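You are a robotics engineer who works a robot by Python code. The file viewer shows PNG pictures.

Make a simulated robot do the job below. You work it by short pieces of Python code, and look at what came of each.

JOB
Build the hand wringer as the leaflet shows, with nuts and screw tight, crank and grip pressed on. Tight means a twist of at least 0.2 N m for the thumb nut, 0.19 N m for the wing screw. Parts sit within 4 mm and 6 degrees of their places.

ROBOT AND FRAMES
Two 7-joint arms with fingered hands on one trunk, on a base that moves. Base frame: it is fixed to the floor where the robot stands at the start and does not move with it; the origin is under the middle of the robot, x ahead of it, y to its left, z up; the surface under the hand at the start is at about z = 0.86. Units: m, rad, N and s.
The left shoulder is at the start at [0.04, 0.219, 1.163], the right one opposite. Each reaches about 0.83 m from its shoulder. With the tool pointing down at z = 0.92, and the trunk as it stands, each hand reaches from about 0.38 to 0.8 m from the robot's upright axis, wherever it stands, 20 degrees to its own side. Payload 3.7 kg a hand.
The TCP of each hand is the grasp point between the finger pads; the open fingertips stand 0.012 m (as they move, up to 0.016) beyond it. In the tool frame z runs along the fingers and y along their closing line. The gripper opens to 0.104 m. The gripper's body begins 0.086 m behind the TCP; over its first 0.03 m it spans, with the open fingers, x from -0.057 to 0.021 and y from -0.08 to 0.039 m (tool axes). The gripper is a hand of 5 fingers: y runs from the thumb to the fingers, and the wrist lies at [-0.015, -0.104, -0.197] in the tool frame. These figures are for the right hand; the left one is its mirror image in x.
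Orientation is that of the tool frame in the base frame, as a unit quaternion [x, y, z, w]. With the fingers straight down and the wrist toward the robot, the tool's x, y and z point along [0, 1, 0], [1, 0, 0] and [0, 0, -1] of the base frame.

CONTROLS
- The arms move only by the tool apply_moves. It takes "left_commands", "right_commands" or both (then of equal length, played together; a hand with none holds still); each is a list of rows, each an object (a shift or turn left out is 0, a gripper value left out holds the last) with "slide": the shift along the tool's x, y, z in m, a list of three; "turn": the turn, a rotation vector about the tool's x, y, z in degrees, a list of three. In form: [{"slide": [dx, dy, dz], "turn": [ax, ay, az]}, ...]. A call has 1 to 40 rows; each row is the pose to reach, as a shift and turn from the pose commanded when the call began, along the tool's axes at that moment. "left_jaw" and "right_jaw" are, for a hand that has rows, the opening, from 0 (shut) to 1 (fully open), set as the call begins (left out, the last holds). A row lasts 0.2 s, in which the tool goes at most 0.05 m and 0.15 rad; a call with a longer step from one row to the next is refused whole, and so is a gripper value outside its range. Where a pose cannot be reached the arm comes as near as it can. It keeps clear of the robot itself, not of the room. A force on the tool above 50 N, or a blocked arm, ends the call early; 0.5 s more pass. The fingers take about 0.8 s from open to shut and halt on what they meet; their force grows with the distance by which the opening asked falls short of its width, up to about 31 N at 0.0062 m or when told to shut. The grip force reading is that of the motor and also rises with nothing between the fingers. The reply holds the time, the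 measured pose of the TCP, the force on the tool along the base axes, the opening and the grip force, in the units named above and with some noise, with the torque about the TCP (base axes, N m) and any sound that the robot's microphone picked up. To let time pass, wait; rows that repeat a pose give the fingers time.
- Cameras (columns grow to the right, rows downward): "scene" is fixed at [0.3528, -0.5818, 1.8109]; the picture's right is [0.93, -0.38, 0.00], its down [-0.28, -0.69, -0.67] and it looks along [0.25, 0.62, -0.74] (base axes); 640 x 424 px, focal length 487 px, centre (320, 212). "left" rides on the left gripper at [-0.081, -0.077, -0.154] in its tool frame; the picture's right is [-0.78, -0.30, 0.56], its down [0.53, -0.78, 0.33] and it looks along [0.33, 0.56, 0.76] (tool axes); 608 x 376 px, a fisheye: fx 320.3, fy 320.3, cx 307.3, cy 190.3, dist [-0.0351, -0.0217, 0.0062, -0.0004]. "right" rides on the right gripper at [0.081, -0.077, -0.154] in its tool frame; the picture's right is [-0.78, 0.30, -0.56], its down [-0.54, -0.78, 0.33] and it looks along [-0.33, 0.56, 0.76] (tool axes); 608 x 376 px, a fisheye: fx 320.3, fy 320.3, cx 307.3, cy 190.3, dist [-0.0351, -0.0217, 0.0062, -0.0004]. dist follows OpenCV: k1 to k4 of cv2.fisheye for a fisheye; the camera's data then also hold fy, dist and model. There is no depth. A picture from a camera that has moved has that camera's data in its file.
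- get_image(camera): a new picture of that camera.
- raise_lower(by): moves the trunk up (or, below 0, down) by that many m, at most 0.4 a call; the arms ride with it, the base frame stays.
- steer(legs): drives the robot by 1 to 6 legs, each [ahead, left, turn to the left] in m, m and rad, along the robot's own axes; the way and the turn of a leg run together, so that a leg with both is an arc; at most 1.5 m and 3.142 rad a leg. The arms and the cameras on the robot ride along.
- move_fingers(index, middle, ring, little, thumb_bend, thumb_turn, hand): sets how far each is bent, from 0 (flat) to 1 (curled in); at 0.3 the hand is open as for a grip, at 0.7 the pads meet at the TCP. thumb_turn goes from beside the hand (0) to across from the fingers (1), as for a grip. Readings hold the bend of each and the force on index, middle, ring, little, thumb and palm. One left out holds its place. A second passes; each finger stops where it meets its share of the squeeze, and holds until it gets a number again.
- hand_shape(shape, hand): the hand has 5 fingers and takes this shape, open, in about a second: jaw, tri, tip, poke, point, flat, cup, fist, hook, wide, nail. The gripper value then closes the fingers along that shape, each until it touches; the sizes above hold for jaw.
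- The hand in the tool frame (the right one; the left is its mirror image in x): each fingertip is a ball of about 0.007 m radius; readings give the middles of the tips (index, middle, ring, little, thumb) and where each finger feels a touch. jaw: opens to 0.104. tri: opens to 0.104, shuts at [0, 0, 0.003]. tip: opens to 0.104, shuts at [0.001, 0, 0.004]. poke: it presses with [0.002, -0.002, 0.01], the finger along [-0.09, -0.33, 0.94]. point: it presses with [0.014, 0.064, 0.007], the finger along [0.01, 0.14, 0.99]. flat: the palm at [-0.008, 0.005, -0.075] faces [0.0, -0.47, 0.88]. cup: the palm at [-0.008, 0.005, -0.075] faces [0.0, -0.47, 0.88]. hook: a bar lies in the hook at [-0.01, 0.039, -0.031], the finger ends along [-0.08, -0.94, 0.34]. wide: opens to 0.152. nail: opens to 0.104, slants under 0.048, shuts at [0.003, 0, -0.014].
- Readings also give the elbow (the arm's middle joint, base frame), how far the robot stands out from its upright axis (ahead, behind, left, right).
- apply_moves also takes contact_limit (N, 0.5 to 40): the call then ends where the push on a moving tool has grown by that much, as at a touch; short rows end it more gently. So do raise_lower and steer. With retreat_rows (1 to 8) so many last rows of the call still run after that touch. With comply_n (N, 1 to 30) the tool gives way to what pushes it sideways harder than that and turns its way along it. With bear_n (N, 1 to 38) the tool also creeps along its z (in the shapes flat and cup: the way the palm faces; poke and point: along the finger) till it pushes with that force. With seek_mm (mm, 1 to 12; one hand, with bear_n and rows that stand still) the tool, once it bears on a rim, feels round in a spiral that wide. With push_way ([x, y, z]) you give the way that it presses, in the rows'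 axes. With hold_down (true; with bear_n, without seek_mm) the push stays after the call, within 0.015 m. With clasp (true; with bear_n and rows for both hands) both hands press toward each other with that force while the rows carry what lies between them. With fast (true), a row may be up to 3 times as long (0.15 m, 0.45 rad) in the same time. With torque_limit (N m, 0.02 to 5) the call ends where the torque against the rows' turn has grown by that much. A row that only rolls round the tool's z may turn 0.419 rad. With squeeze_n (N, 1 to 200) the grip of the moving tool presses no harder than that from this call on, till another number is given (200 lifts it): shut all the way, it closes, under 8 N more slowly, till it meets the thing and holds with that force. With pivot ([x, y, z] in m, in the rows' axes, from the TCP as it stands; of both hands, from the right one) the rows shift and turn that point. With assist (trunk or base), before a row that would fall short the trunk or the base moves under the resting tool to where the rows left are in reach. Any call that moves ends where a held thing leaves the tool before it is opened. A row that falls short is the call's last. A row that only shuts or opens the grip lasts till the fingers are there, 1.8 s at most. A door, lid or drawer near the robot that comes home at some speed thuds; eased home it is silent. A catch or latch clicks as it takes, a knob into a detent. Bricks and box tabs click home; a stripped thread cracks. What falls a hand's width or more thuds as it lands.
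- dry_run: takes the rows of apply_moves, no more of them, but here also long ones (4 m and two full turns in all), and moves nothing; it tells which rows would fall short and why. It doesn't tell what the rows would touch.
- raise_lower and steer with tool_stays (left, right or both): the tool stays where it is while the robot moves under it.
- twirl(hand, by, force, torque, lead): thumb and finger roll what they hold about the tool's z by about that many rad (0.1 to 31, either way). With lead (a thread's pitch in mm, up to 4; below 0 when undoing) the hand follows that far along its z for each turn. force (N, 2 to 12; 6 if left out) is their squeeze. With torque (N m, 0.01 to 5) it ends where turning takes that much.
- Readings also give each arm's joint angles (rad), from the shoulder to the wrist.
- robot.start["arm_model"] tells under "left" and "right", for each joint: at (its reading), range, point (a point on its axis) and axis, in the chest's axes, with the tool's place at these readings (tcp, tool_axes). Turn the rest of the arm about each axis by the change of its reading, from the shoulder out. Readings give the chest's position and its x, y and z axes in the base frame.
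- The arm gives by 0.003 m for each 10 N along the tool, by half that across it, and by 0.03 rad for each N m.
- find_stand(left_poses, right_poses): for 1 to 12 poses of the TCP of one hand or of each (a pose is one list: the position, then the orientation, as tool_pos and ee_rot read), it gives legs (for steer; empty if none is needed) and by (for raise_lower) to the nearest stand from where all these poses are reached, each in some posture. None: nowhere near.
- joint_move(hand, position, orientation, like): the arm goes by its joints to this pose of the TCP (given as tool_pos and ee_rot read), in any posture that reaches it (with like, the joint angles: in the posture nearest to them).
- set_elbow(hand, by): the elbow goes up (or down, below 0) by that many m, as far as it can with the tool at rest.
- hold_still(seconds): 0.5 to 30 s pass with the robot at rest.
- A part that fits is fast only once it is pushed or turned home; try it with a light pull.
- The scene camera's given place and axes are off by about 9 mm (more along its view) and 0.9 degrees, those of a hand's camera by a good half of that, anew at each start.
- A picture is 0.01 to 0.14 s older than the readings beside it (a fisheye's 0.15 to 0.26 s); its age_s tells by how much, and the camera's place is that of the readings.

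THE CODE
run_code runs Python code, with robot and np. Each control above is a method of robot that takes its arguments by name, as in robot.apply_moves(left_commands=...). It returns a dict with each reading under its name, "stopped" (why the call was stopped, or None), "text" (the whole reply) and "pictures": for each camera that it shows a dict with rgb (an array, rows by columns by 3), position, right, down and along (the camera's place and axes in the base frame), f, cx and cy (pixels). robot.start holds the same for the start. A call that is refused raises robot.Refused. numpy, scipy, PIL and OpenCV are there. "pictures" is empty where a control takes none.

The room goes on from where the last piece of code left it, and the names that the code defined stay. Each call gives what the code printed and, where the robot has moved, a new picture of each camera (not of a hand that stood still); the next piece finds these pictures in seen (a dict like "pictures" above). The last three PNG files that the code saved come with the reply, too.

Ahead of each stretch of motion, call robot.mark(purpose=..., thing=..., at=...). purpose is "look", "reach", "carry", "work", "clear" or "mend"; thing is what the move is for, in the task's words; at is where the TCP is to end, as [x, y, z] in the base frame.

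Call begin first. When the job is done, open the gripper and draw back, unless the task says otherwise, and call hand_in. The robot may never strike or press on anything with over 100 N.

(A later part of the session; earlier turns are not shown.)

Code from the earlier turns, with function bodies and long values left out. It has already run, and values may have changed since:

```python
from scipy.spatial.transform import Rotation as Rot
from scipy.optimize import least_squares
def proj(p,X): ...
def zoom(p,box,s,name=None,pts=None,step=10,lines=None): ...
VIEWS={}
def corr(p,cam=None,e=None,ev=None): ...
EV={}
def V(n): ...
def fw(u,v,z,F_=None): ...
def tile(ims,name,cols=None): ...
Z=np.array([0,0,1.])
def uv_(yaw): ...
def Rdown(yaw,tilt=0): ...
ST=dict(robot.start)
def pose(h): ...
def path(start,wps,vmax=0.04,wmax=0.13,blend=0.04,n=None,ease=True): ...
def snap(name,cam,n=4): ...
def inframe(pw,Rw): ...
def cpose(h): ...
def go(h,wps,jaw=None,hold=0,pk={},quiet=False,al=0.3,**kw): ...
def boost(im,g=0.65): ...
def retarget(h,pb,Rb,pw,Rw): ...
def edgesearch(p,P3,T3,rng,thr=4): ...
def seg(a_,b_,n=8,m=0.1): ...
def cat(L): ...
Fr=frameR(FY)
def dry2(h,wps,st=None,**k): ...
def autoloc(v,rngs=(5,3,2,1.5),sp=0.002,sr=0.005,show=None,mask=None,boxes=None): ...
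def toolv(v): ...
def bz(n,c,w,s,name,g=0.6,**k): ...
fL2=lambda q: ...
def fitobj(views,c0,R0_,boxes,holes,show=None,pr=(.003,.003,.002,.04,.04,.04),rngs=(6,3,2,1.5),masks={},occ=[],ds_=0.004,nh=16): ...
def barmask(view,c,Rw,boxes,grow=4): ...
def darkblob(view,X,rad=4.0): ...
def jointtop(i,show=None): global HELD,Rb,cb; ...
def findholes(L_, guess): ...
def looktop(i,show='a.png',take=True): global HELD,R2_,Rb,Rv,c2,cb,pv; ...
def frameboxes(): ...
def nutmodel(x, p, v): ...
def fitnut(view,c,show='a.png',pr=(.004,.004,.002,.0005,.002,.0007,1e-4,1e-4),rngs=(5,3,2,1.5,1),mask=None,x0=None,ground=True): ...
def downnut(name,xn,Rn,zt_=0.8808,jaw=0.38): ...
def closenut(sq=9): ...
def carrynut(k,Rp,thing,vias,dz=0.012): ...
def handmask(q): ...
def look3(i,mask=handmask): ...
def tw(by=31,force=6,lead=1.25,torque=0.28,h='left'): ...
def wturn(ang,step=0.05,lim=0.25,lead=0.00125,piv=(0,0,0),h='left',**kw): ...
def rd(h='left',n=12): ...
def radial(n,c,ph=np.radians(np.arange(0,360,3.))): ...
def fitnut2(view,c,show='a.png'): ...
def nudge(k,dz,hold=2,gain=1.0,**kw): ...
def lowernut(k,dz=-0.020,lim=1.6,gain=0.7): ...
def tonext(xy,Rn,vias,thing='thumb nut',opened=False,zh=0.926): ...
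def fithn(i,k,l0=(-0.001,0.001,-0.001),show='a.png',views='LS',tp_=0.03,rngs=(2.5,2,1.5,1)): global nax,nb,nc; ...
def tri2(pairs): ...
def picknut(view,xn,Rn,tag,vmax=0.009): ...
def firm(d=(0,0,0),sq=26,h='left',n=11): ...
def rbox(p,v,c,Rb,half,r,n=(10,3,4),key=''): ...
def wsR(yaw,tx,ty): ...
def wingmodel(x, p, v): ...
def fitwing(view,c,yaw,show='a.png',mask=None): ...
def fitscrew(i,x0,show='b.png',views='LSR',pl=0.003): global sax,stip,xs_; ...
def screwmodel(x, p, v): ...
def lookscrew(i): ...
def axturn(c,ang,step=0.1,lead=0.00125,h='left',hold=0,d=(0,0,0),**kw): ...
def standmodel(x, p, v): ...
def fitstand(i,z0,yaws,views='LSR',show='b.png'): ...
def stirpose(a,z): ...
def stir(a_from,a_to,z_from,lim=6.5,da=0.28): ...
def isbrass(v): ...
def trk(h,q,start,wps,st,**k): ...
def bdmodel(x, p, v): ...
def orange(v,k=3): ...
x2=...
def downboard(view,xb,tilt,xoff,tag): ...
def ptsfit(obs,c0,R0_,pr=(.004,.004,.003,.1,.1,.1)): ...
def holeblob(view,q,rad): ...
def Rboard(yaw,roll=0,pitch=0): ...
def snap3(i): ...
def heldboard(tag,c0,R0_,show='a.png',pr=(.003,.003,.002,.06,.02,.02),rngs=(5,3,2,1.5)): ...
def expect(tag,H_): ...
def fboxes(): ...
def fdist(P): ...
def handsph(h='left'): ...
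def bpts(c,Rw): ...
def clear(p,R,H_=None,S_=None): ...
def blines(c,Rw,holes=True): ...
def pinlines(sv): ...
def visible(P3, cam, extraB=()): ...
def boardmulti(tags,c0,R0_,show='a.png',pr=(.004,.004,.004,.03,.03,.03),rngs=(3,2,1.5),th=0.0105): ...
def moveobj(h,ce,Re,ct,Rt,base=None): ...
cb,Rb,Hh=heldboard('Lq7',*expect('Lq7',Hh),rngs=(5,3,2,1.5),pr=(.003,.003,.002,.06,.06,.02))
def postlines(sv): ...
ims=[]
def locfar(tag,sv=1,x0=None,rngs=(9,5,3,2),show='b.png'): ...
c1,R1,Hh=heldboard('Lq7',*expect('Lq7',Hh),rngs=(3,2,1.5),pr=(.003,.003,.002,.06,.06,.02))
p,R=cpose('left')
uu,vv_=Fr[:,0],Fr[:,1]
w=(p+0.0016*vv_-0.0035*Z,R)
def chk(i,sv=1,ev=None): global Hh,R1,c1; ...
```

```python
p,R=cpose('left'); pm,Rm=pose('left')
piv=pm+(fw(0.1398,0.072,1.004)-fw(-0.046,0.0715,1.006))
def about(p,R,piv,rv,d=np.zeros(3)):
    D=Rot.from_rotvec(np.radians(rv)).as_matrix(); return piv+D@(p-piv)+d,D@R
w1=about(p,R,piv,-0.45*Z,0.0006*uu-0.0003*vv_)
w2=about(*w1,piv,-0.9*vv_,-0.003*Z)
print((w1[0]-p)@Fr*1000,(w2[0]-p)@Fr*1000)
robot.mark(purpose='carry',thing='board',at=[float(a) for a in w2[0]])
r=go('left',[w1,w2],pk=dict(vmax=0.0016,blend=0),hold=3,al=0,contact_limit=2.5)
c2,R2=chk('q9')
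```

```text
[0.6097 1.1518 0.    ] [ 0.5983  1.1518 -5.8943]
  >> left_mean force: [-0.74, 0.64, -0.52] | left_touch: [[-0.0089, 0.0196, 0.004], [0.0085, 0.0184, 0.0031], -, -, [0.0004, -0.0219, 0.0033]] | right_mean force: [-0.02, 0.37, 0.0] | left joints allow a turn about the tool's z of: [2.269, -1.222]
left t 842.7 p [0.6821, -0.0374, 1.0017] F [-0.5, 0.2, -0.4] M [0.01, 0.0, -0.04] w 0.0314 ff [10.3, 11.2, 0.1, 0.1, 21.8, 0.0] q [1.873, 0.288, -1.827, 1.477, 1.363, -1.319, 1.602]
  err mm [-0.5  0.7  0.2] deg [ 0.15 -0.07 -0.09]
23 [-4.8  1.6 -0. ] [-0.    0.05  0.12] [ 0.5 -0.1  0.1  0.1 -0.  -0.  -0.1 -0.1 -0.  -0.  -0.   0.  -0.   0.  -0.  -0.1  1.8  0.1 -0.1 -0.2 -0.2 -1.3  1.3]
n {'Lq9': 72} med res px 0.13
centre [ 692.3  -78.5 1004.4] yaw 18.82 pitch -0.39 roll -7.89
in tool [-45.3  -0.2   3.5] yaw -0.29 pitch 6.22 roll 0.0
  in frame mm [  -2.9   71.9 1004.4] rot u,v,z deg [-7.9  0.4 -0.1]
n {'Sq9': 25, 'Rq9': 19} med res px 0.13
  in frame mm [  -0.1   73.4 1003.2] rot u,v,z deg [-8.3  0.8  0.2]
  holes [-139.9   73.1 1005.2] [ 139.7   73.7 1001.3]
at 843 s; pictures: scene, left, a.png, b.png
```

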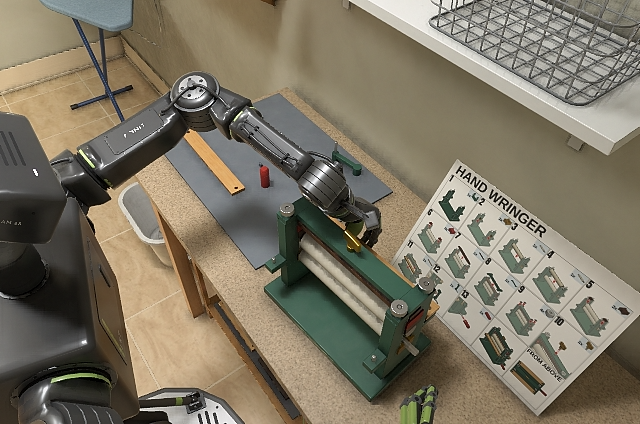

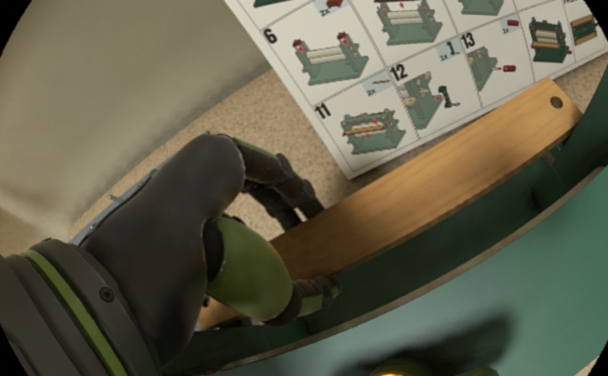

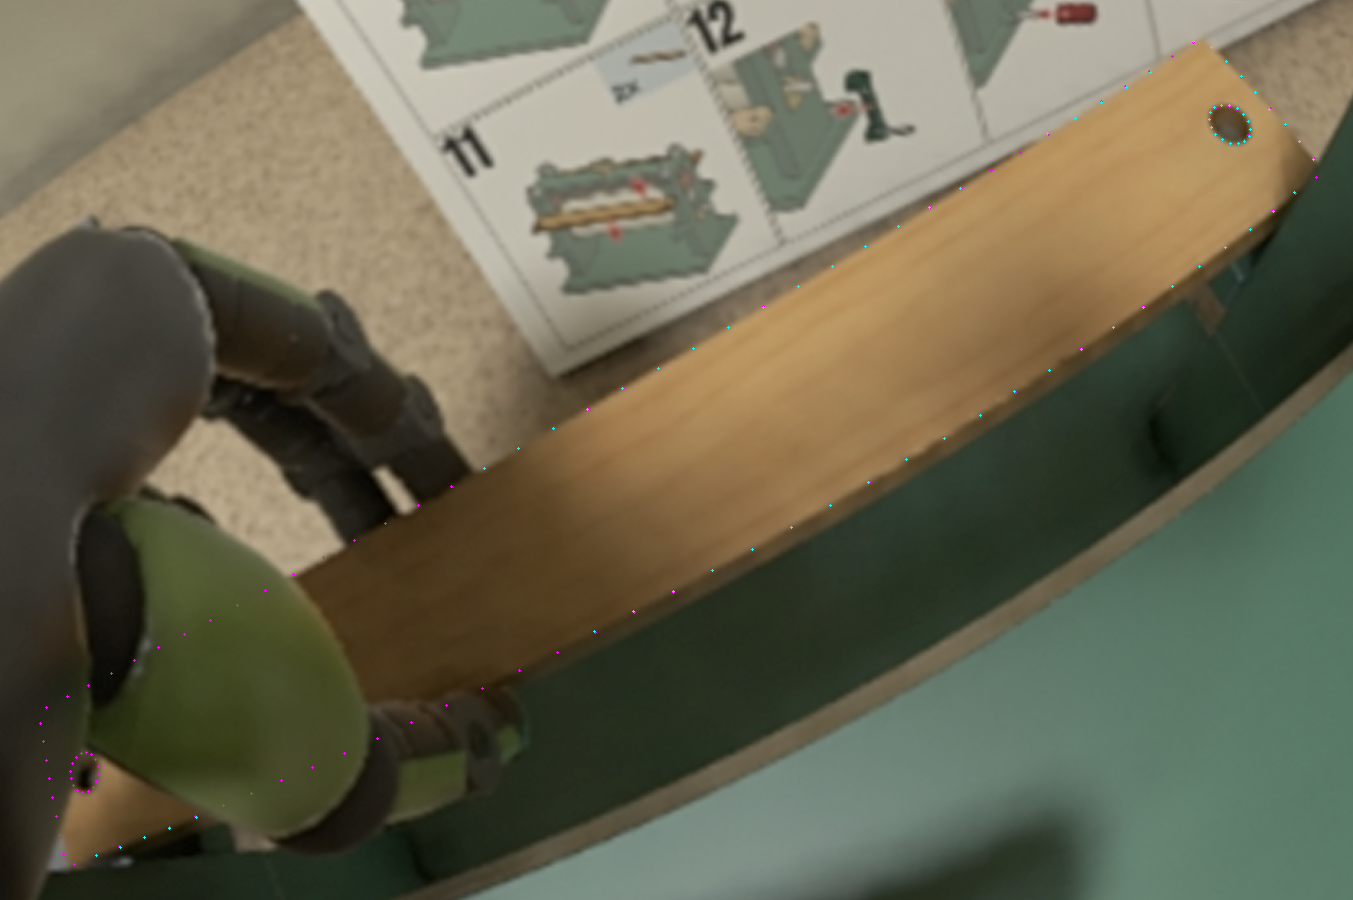

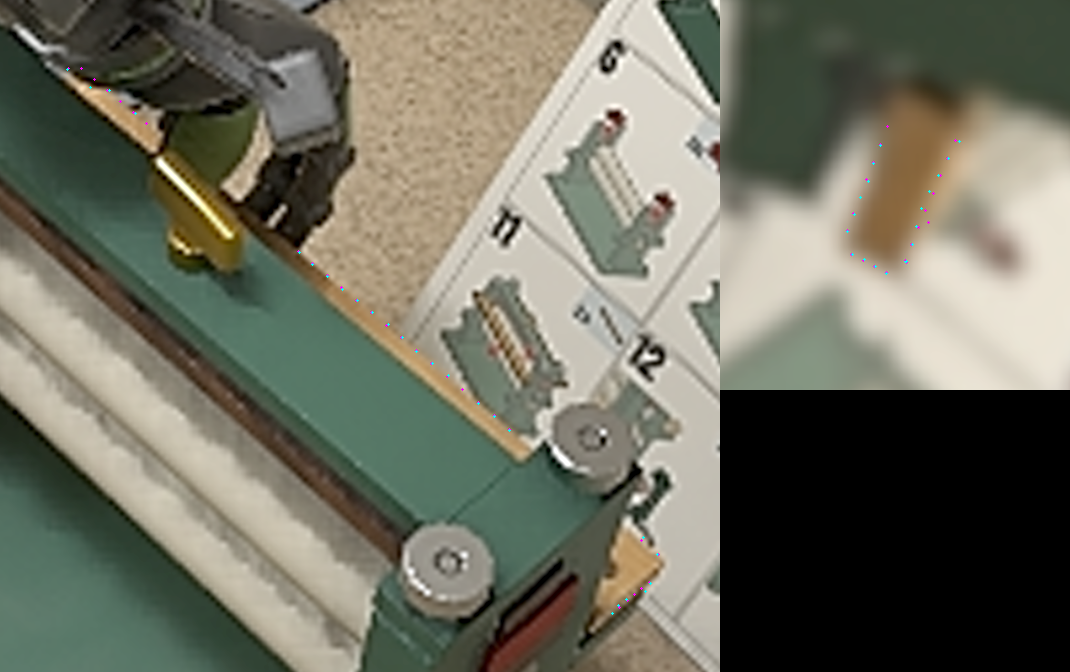

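```python
p,R=cpose('left'); pm,Rm=pose('left')
w=about(p,R,pm,1.5*uu-0.3*vv_,-0.0003*uu-0.0005*vv_-0.0075*Z)
print(clear(w[0]-0.004*vv_,w[1]))
robot.mark(purpose='carry',thing='board',at=[float(a) for a in w[0]])
r=go('left',[w],pk=dict(vmax=0.0018,blend=0),hold=2,al=0,contact_limit=2.5)
c2,R2=chk('qa')
```

```text
hand [(3.5, 'up', 16), (5.5, 'top', 29)]
  >> left_mean force: [-0.32, -0.77, -0.61] | left_touch: [[-0.0094, 0.019, 0.0046], [0.0094, 0.019, 0.0032], -, -, [0.0, -0.0208, 0.0027]] | right_mean force: [-0.07, -0.05, -0.14] | left joints allow a turn about the tool's z of: [2.443, -1.396]
left t 844.5 p [0.6807, -0.0362, 0.9951] F [-1.4, -0.4, -1.7] M [0.05, 0.01, -0.06] w 0.0314 ff [10.0, 11.3, 0.1, 0.1, 22.0, 0.1] q [1.868, 0.295, -1.84, 1.508, 1.326, -1.309, 1.642]
  err mm [-1.4  1.7  1.1] deg [0.17 0.19 0.15]
21 [-4.3 -0.2  0. ] [0.01 0.02 0.02] [-0.1 -0.  -0.   0.   0.  -0.1 -0.   0.  -0.1  0.   0.1  0.1  0.1 -0.   0.  -1.5 -0.8 -0.1  0.1  0.2  0.4]
n {'Lqa': 73} med res px 0.14
centre [692.3 -79.4 997.2] yaw 18.79 pitch 0.15 roll -6.77
in tool [-45.2  -0.4   3.2] yaw -0.55 pitch 5.88 roll 0.12
  in frame mm [ -2.1  71.6 997.2] rot u,v,z deg [-6.8 -0.1 -0.2]
n {'Sqa': 8, 'Rqa': 22} med res px 0.19
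  in frame mm [ -1.5  72.  995.5] rot u,v,z deg [-5.3 -0.1  0.4]
  holes [-141.3   71.1  995.4] [138.3  73.  995.5]
at 845 s; pictures: scene, left, a.png, b.png
```

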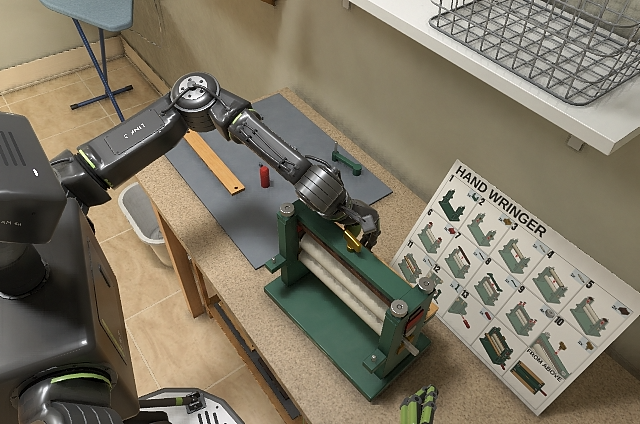

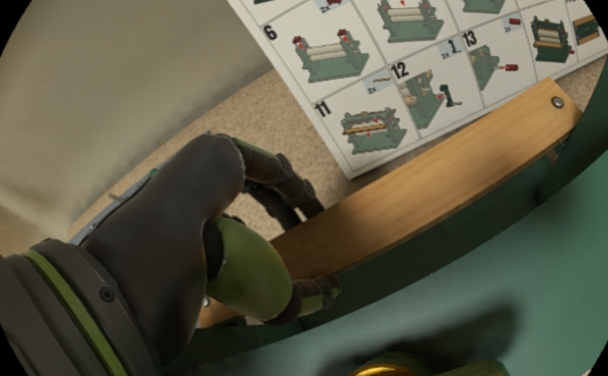

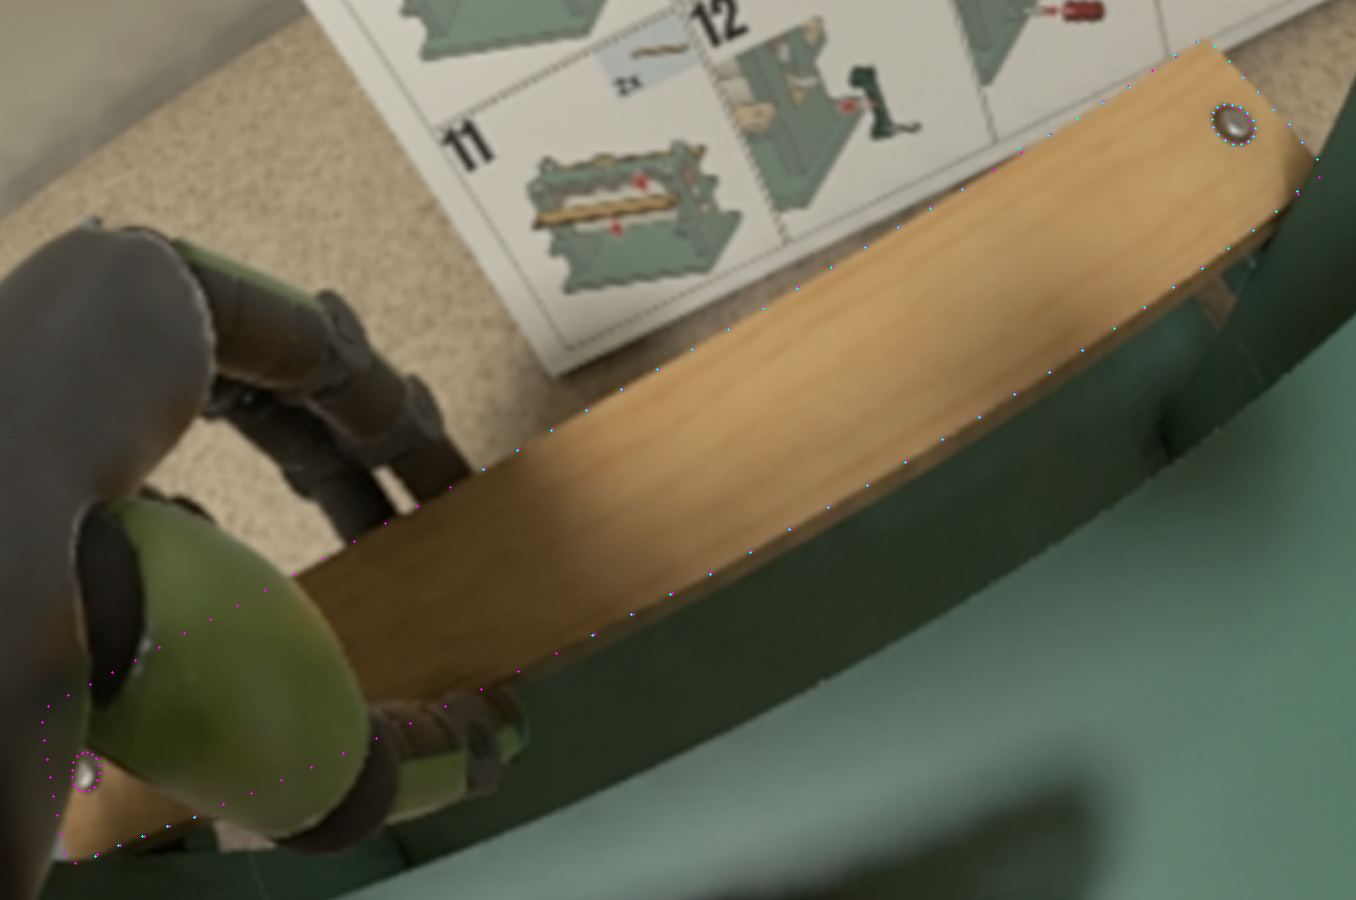

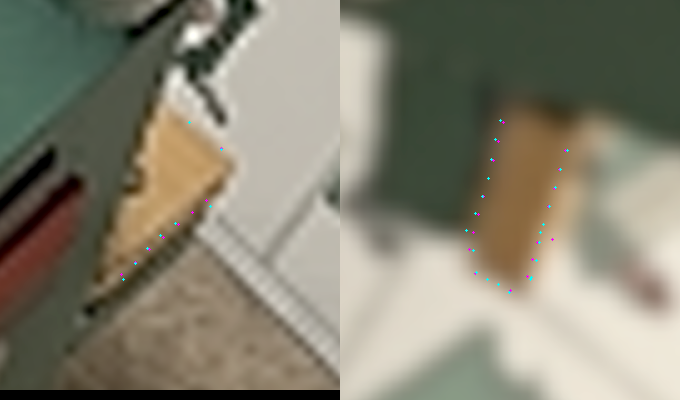

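```python
p,R=cpose('left')
robot.mark(purpose='clear',thing='board',at=[float(a) for a in p+0.06*Z+0.02*vv_])
r=go('left',[(p-0.001*Z,R)],jaw=0.44,hold=3,al=0); print(ST['left_fingertips'])
r=go('left',[(p+0.016*Z+0.001*vv_,R),(p+0.06*Z+0.018*vv_,R)],pk=dict(vmax=0.015,blend=0.008),hold=2,al=0,contact_limit=3)
snap3('qb'); EV['Rqb']=EV['Rq6'].copy()
autoloc('Lqb',rngs=(8,5,3,2,1.5),mask=handmask,sp=0.003,sr=0.004)
c3,R3=boardmulti(['Lqb','Sqb','Rqb'],fw(0,0.0708,0.994),Rboard(19,0,0),show='c.png',th=0.009,rngs=(5,3,2,1.5))
```

```text
>> left_mean force: [-0.29, -0.08, -0.11] | right_mean force: [0.21, -0.01, -0.16] | left joints allow a turn about the tool's z of: [2.443, -1.396]
left t 845.8 p [0.6819, -0.0361, 0.9932] F [0.8, 0.5, 0.0] M [0.01, -0.01, -0.01] w 0.0461 ff [0.1, 0.0, 0.0, 0.0, 0.0, 0.0] q [1.864, 0.295, -1.84, 1.508, 1.325, -1.309, 1.646]
  err mm [-0.2  1.8  0.2] deg [0.18 0.2  0.31]
[[-0.0088, 0.03, 0.0037], [0.0089, 0.0302, 0.0035], [0.0253, -0.0071, -0.0568], [0.037, -0.0079, -0.0644], [-0.0004, -0.0309, 0.0032]]
  >> left_mean force: [-0.18, -0.47, -0.41] | right_mean force: [0.26, 0.15, -0.31] | left joints allow a turn about the tool's z of: [2.094, -1.222]
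left t 848.9 p [0.6981, -0.0299, 1.0536] F [1.0, 0.3, -0.6] M [-0.02, 0.0, 0.02] w 0.0461 ff [0.1, 0.0, 0.1, 0.0, 0.1, 0.0] q [1.936, 0.283, -1.782, 1.389, 1.415, -1.368, 1.504]
  err mm [-1.   2.2 -0.4] deg [0.18 0.2  0.31]
Lqb n 30 EV mm [-2.9 -3.6 -3. ] deg [ 0.02 -0.18  0.27] med px 0.17
n {'Lqb': 114, 'Sqb': 8, 'Rqb': 11} med res px 0.26
  in frame mm [  0.2  71.5 992.3] rot u,v,z deg [ 3.4 -0.9  0.1]
  holes [-139.6   71.3  990.2] [140.   71.8 994.5]
at 849 s; pictures: scene, left, c.png
```

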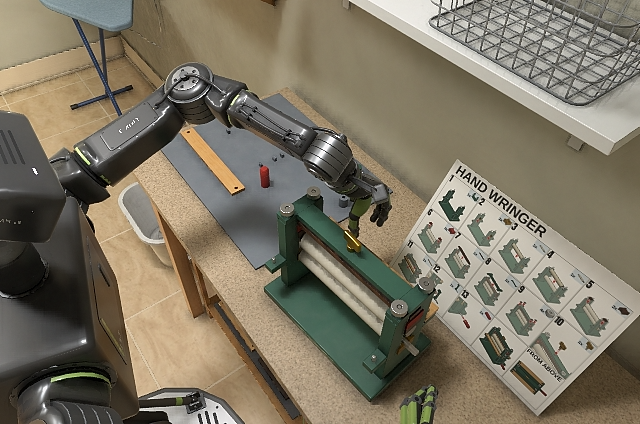

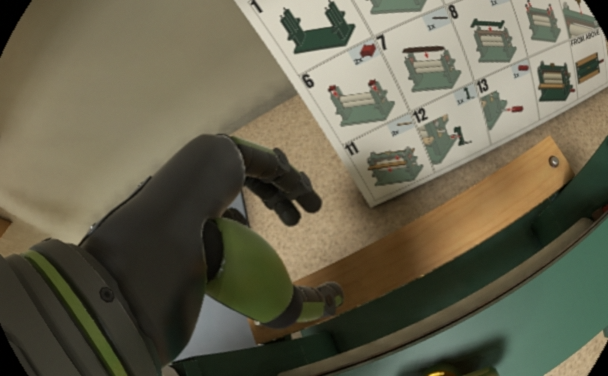

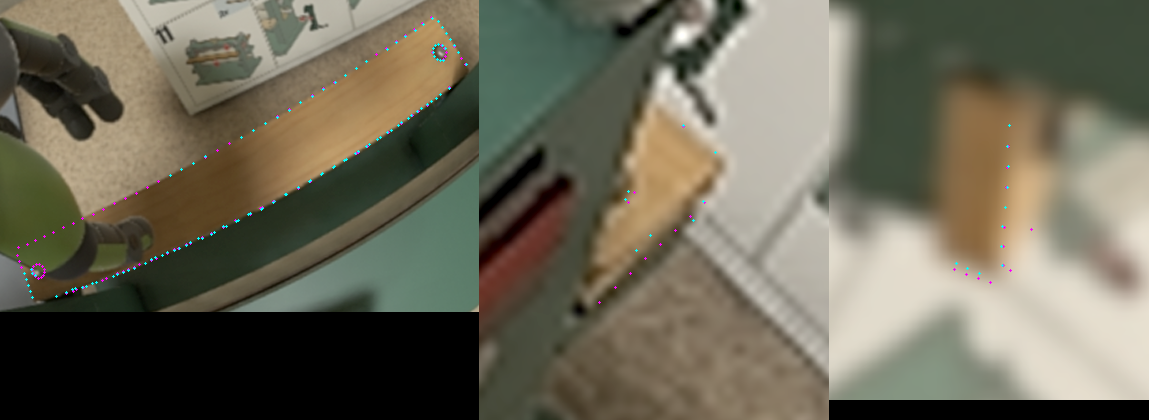

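```python
print(x2)
b2c=np.array([0.4891,0.4807,0.879]); b2y=13.0
p,R=cpose('left')
Rg=Rdown(b2y,-1)
wps=[(fw(-0.075,0.125,1.11),R),(fw(-0.25,0.11,1.10),Rdown(17,-3)),(np.array([0.545,0.37,1.0]),Rg),(b2c+[0,0,0.06],Rg)]
ps=path((p,R),wps,vmax=0.04)
for a,b in ps[::2]+[ps[-1]]: print(np.round(a*1000),clear(a,b))
print(dry2('left',wps,vmax=0.04))
print(dry2('left',wps+[(b2c+[0,0,0.0],Rg)],vmax=0.04))
bz('Sqb',b2c,75,6,'a.png',lines=blines(b2c,Rboard(b2y))[:4],g=0.9)
```

```text
[0.4891 0.4807 0.879  0.2277 0.1518 0.02   0.0046 0.01   0.0001]
[ 705.  -20. 1072.] hand [(36.9, 'top', 16), (47.7, 'wood', 15)]
[ 707.   32. 1108.] hand [(33.4, 'nutsL', 15), (41.1, 'postL', 15)]
[ 677.  101. 1104.] hand [(30.0, 'nutsL', 15), (36.6, 'postL', 15)]
[ 646.  169. 1096.] hand [(88.6, 'nutsL', 17), (96.3, 'postL', 15)]
[ 615.  232. 1068.] hand [(120.0, 'nutsL', 34), (133.6, 'postL', 34)]
[ 584.  294. 1038.] hand [(159.0, 'nutsL', 34), (168.4, 'postL', 34)]
[ 552.  356. 1007.] hand [(217.6, 'nutsL', 34), (223.8, 'postL', 34)]
[521. 417. 974.] hand [(282.5, 'nutsL', 34), (286.4, 'postL', 34)]
[494. 470. 945.] hand [(341.4, 'nutsL', 34), (344.6, 'postL', 34)]
[489. 481. 939.] hand [(353.4, 'nutsL', 34), (356.4, 'postL', 34)]
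every row is in reach
every row is in reach
at 849 s; pictures: scene, a.png
```

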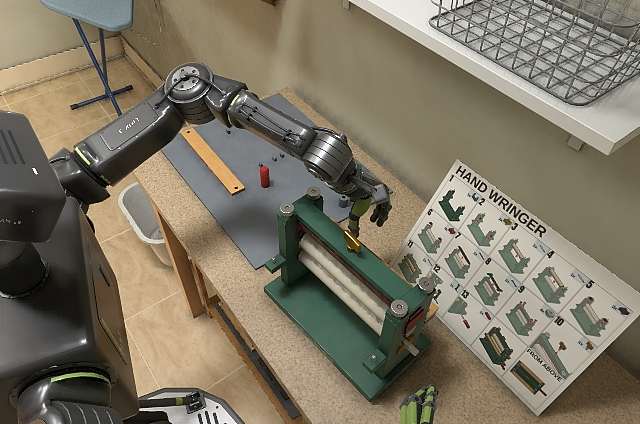

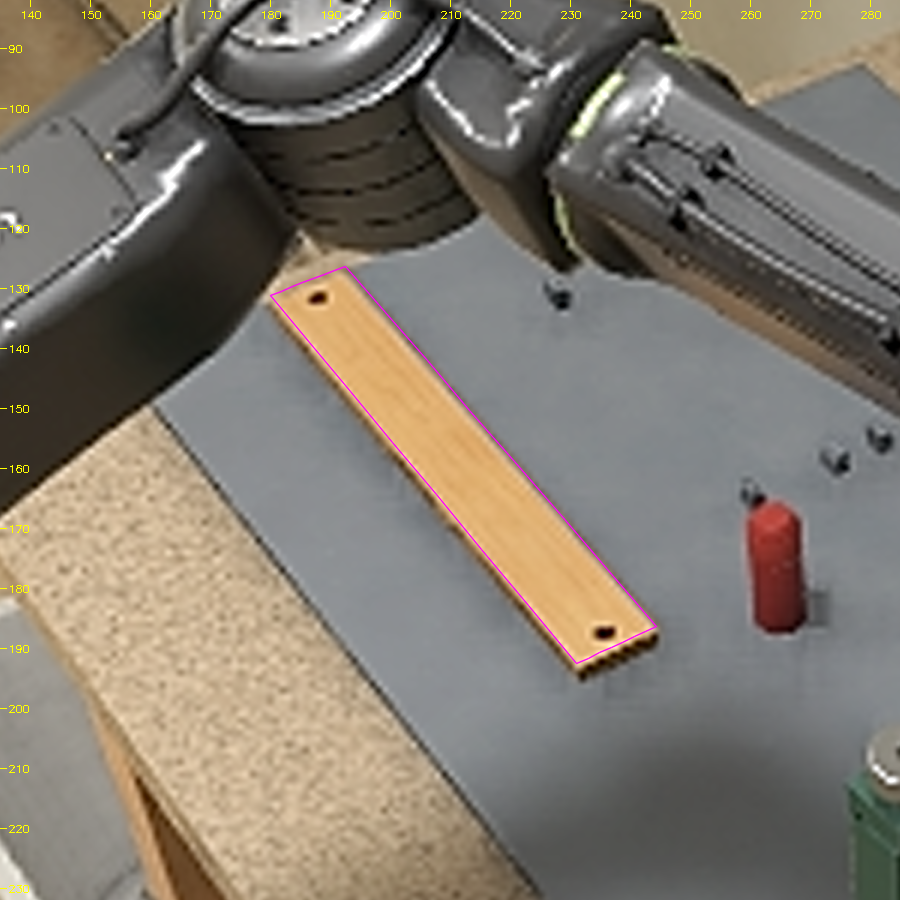

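```python
wps=[(fw(-0.075,0.125,1.11),R),(fw(-0.25,0.11,1.10),Rdown(17,-3)),(np.array([0.545,0.37,1.0]),Rg),(b2c+[0,0,0.05],Rg)]
robot.mark(purpose='reach',thing='board',at=[float(a) for a in b2c])
r=go('left',wps,pk=dict(vmax=0.04),jaw=0.52,hold=3,al=0)
snap('Lr0','left'); EV.pop('Lr0',None)
cb,Rb,Hh=heldboard('Lr0',b2c,Rboard(b2y),rngs=(8,5,3,2,1.5),pr=(.004,.004,.003,.03,.01,.01))
```

```text
>> left_mean force: [-0.04, 0.07, 0.05] | right_mean force: [0.04, 0.01, 0.01] | left joints allow a turn about the tool's z of: [2.967, -2.793]
left t 854.0 p [0.4888, 0.483, 0.9282] F [0.3, -0.6, 0.8] M [-0.01, -0.03, 0.0] w 0.0541 ff [0.0, 0.0, 0.0, 0.0, 0.1, 0.0] q [1.983, 1.855, -1.965, 1.874, 1.283, -1.004, 0.316]
  err mm [-0.3  2.3 -0.8] deg [-0.15  0.21  0.08]
n {'Lr0': 99} med res px 0.08
centre [488.6 479.6 878.5] yaw 13.04 pitch 0.16 roll 0.03
in tool [-1.6  0.1 51.7] yaw 0.02 pitch -0.07 roll -1.2
at 854 s; pictures: scene, left, a.png
```

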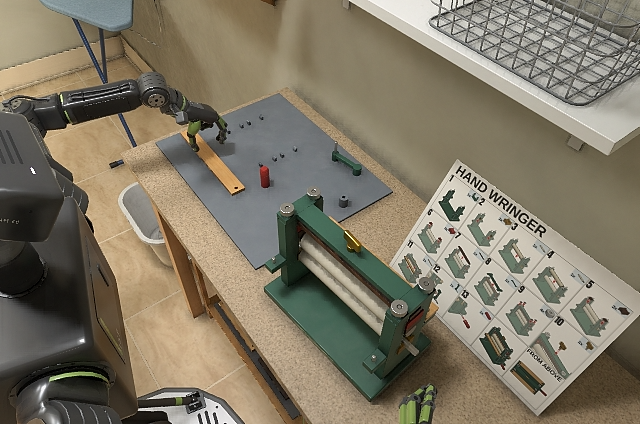

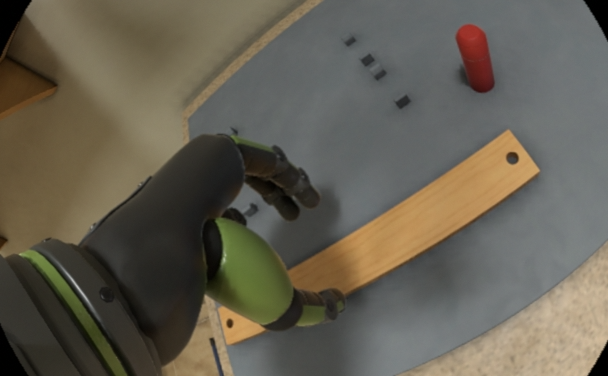

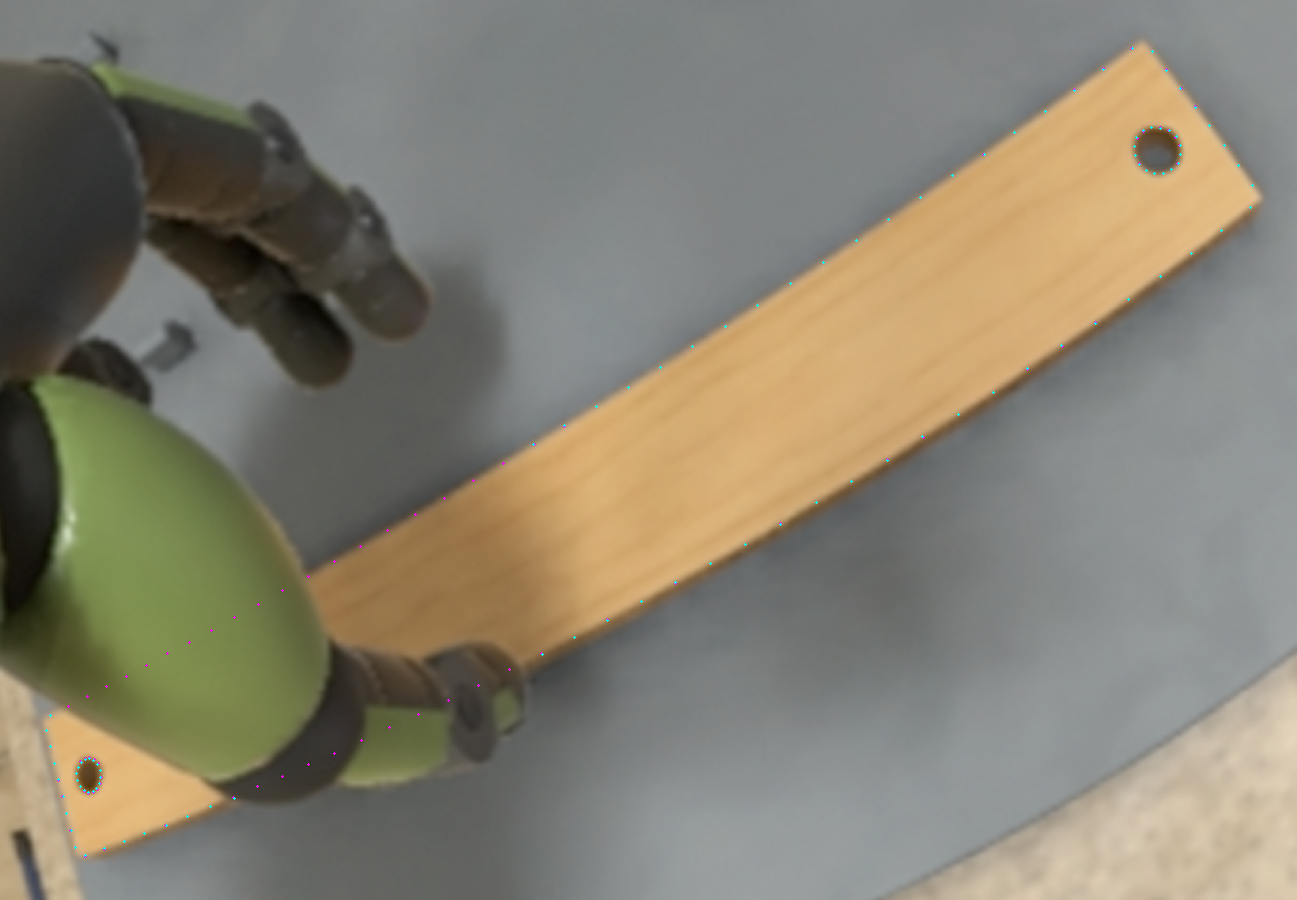

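```python
pv,Rv=toolv('Lr0'); Rn=Rdown(13.0,-1.0)
g_=cb+0.0008*Rn[:,1]-0.0005*Z
w=retarget('left',pv,Rv,g_,Rn); print((w[0]-cpose('left')[0])*1000)
r=go('left',[(w[0]+0.014*Z,w[1])],pk=dict(vmax=0.02),al=0,quiet=True)
r=go('left',[(w[0]-0.001*Z,w[1])],pk=dict(vmax=0.005),al=0,hold=2,contact_limit=3); print(ST['left_fingertips'],ST['left_touch'])
snap('Lr1','left'); EV.pop('Lr1',None)
cb,Rb,Hh=heldboard('Lr1',cb,Rb,rngs=(5,3,2,1.5),pr=(.004,.004,.003,.03,.01,.01))
```

```text
[  0.1874  -1.6455 -52.2171]
  >> left joints allow a turn about the tool's z of: [2.967, -2.793]
STOPPED: stopped in row 5 (left hand): the force on the tool changed by as much as was asked; the commanded pose now lies on the row's line, as far along as the tool got
  >> left_touch: [[-0.0127, 0.0353, 0.0122], [0.0134, 0.0331, 0.012], -, -, -] | left joints allow a turn about the tool's z of: [2.967, -2.793] | stopped in row 5 (left hand): the force on the tool changed by as much as was asked; the commanded pose now lies on the row's line, as far along as the tool got
left t 856.6 p [0.4887, 0.4795, 0.8802] F [-0.1, -0.3, 0.8] M [0.0, -0.09, 0.03] w 0.0542 ff [0.5, 0.4, 0.0, 0.0, 0.0, 0.0] q [1.957, 1.841, -2.112, 1.854, 1.211, -0.836, 0.37]
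  err mm [-0.6  0.4  4.4] deg [-0.22 -0.13  0.09]
[[-0.0094, 0.034, 0.0041], [0.0086, 0.0341, 0.0039], [0.0249, -0.0071, -0.0547], [0.0372, -0.0083, -0.0618], [-0.0005, -0.0349, 0.0029]] [[-0.0127, 0.0353, 0.0122], [0.0134, 0.0331, 0.012], None, None, None]
n {'Lr1': 70} med res px 0.05
centre [487.8 479.4 879.5] yaw 13.18 pitch 0.09 roll -0.13
in tool [ 0.8 -1.9  2. ] yaw 0.12 pitch 0.1 roll -0.7
at 857 s; pictures: scene, left, a.png
```

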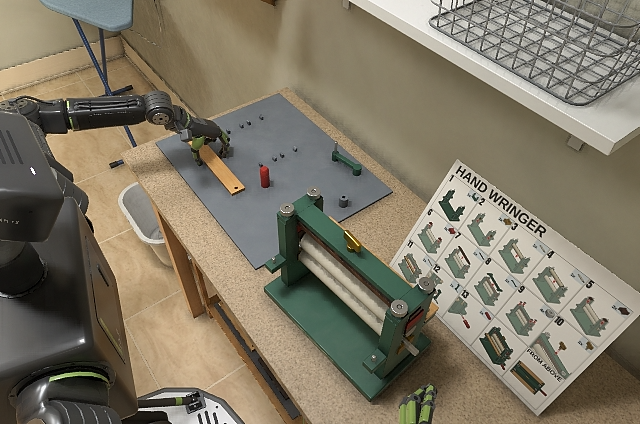

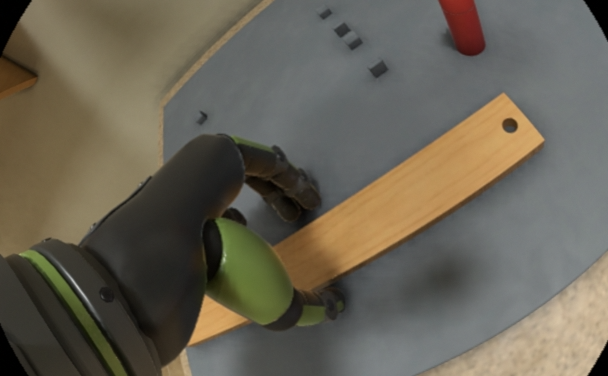

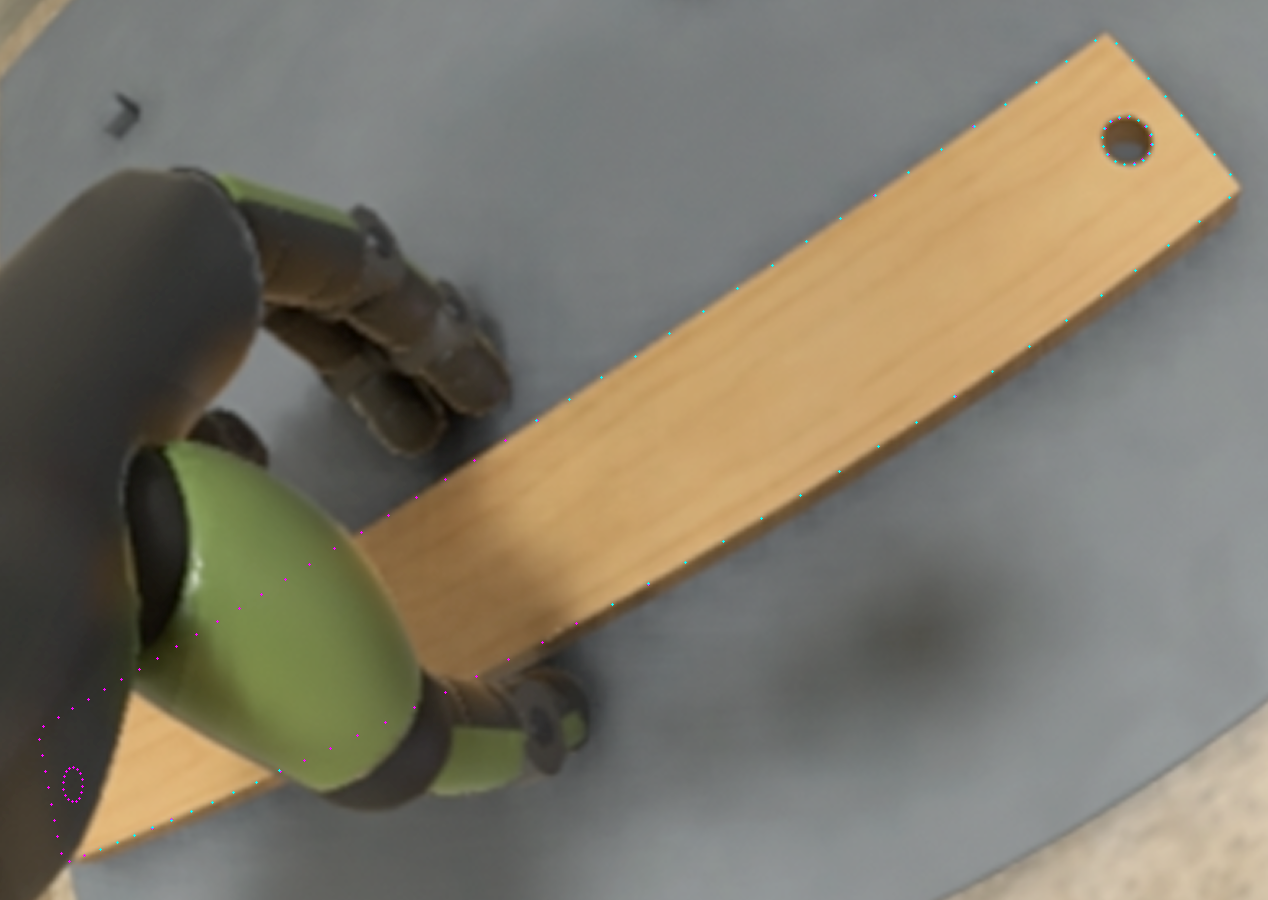

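```python
p,R=pose('left'); ub,vb=uv_(13.0)
w=about(p,R,p+0.034*vb-0.012*Z,1.6*ub,-0.0013*vb-0.0008*Z)
print(np.round((w[0]-p)*1000,1), np.round(w[1][2],3))
r=go('left',[w],pk=dict(vmax=0.002),hold=3,al=0,bear_n=5); print(ST['left_fingertips'],ST['left_touch'])
p,R=cpose('left')
r=go('left',[(p,R)],jaw=0.0,hold=10,al=0,bear_n=5,squeeze_n=18); print(ST['left_fingertips'],ST['left_touch'])
snap('Lr2','left'); EV.pop('Lr2',None)
cb,Rb,Hh=heldboard('Lr2',cb,Rb,rngs=(5,3,2,1.5),pr=(.004,.004,.003,.03,.01,.01))
```

```text
[-1.6 -0.4 -1.8] [-0.003  0.015 -1.   ]
  >> left_mean force: [0.6, 0.83, 5.72] | left_touch: [-, -, -, -, [-0.0034, -0.0373, 0.012]] | right_mean force: [0.01, -0.13, -0.14] | left joints allow a turn about the tool's z of: [2.967, -2.793]
left t 858.0 p [0.4889, 0.4799, 0.8799] F [0.2, 1.2, 5.1] M [-0.03, 0.15, -0.03] w 0.054 ff [0.0, 0.1, 0.0, 0.1, 4.9, 0.1] q [1.953, 1.861, -2.114, 1.873, 1.182, -0.813, 0.384]
  err mm [1.8 0.8 1.5] deg [0.18 0.4  0.  ]
[[-0.0094, 0.034, 0.0041], [0.0086, 0.0341, 0.0039], [0.0249, -0.0071, -0.0547], [0.0372, -0.0083, -0.0618], [0.0013, -0.0339, 0.0036]] [None, None, None, None, [-0.0034, -0.0373, 0.012]]
  >> left_mean force: [-1.2, -0.04, 4.88] | left_touch: [[-0.0081, 0.0132, 0.0035], [0.0091, 0.0134, 0.0035], -, -, [-0.0002, -0.0295, 0.0046]] | right_mean force: [0.16, -0.11, -0.04] | left joints allow a turn about the tool's z of: [2.967, -2.793]
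left t 860.6 p [0.4866, 0.4776, 0.8806] F [-1.8, -1.0, 4.5] M [-0.08, 0.17, 0.03] w 0.0312 ff [8.2, 7.2, 0.1, 0.0, 19.8, 0.1] q [1.95, 1.861, -2.112, 1.874, 1.182, -0.817, 0.386]
  err mm [-2.3 -2.3  0.7] deg [-0.02  0.16  0.16]
[[-0.0086, 0.0167, 0.004], [0.0081, 0.0166, 0.0031], [0.0246, -0.0064, -0.0653], [0.036, -0.0055, -0.0705], [0.0009, -0.0322, 0.003]] [[-0.0081, 0.0132, 0.0035], [0.0091, 0.0134, 0.0035], None, None, [-0.0002, -0.0295, 0.0046]]
n {'Lr2': 22} med res px 0.1
centre [481.8 483.4 889.6] yaw 12.95 pitch 0.14 roll -0.31
in tool [ 6.  -4.6 -9.7] yaw -0.21 pitch -0.16 roll 0.67
at 861 s; pictures: scene, left, a.png
```

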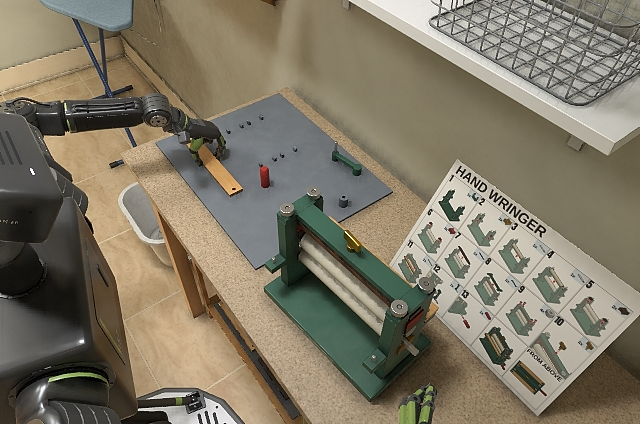

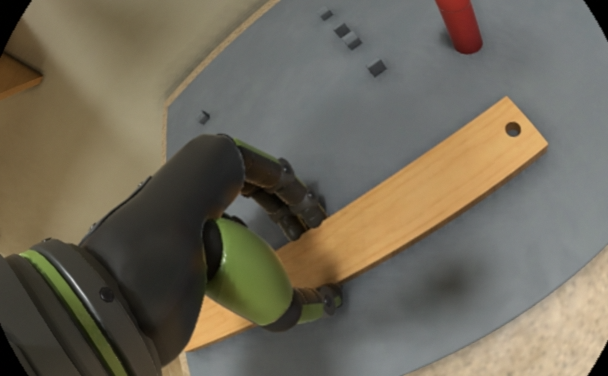

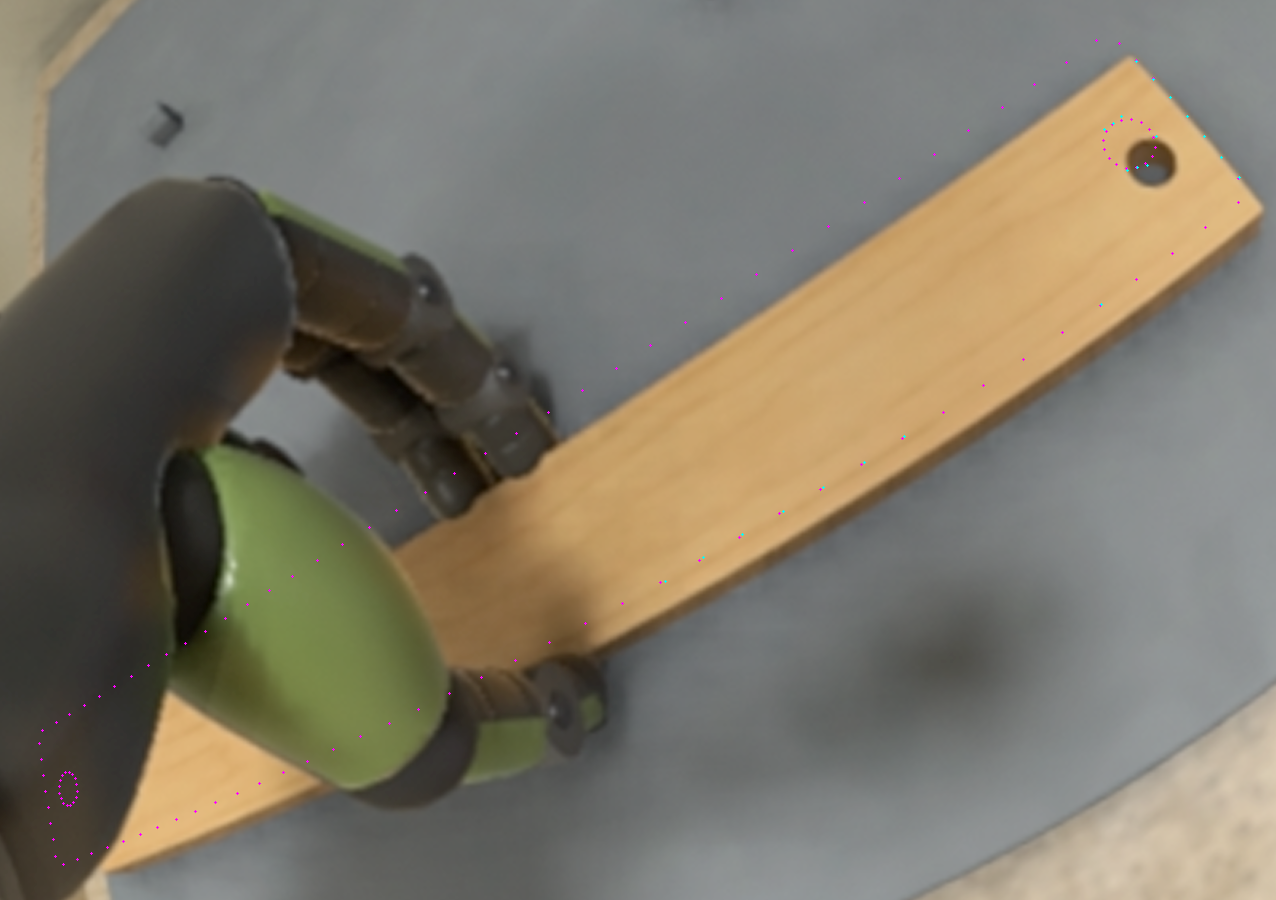

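```python
cb,Rb,Hh=heldboard('Lr2',np.array([0.4878,0.4794,0.8795])-0.007*vb,Rboard(13.1),rngs=(5,3,2,1.5),pr=(.004,.004,.003,.03,.01,.01))
print(ST['left_finger bends'] if 'left_finger bends' in ST else [k for k in ST if k.startswith('left')])
bz('Lr2',cb,60,8,'b.png',g=0.6)
```

```text
n {'Lr2': 70} med res px 0.05
centre [481.6 478.5 879. ] yaw 13.47 pitch -0.0 roll -0.06
in tool [ 1.2 -6.   0.9] yaw 0.31 pitch -0.01 roll 0.42
['left_tool_pos', 'left_ee_rot', 'left_contact_force', 'left_moment', 'left_width', 'left_gripper_force', 'left_shape', 'left_bend', 'left_finger forces', 'left_fingertips', 'left_joint angles', 'left_elbow', 'left_mean force', "left joints allow a turn about the tool's z of", 'left_touch', 'left hand out of reach, approached as far as the arm can']
at 861 s; pictures: a.png, b.png
```

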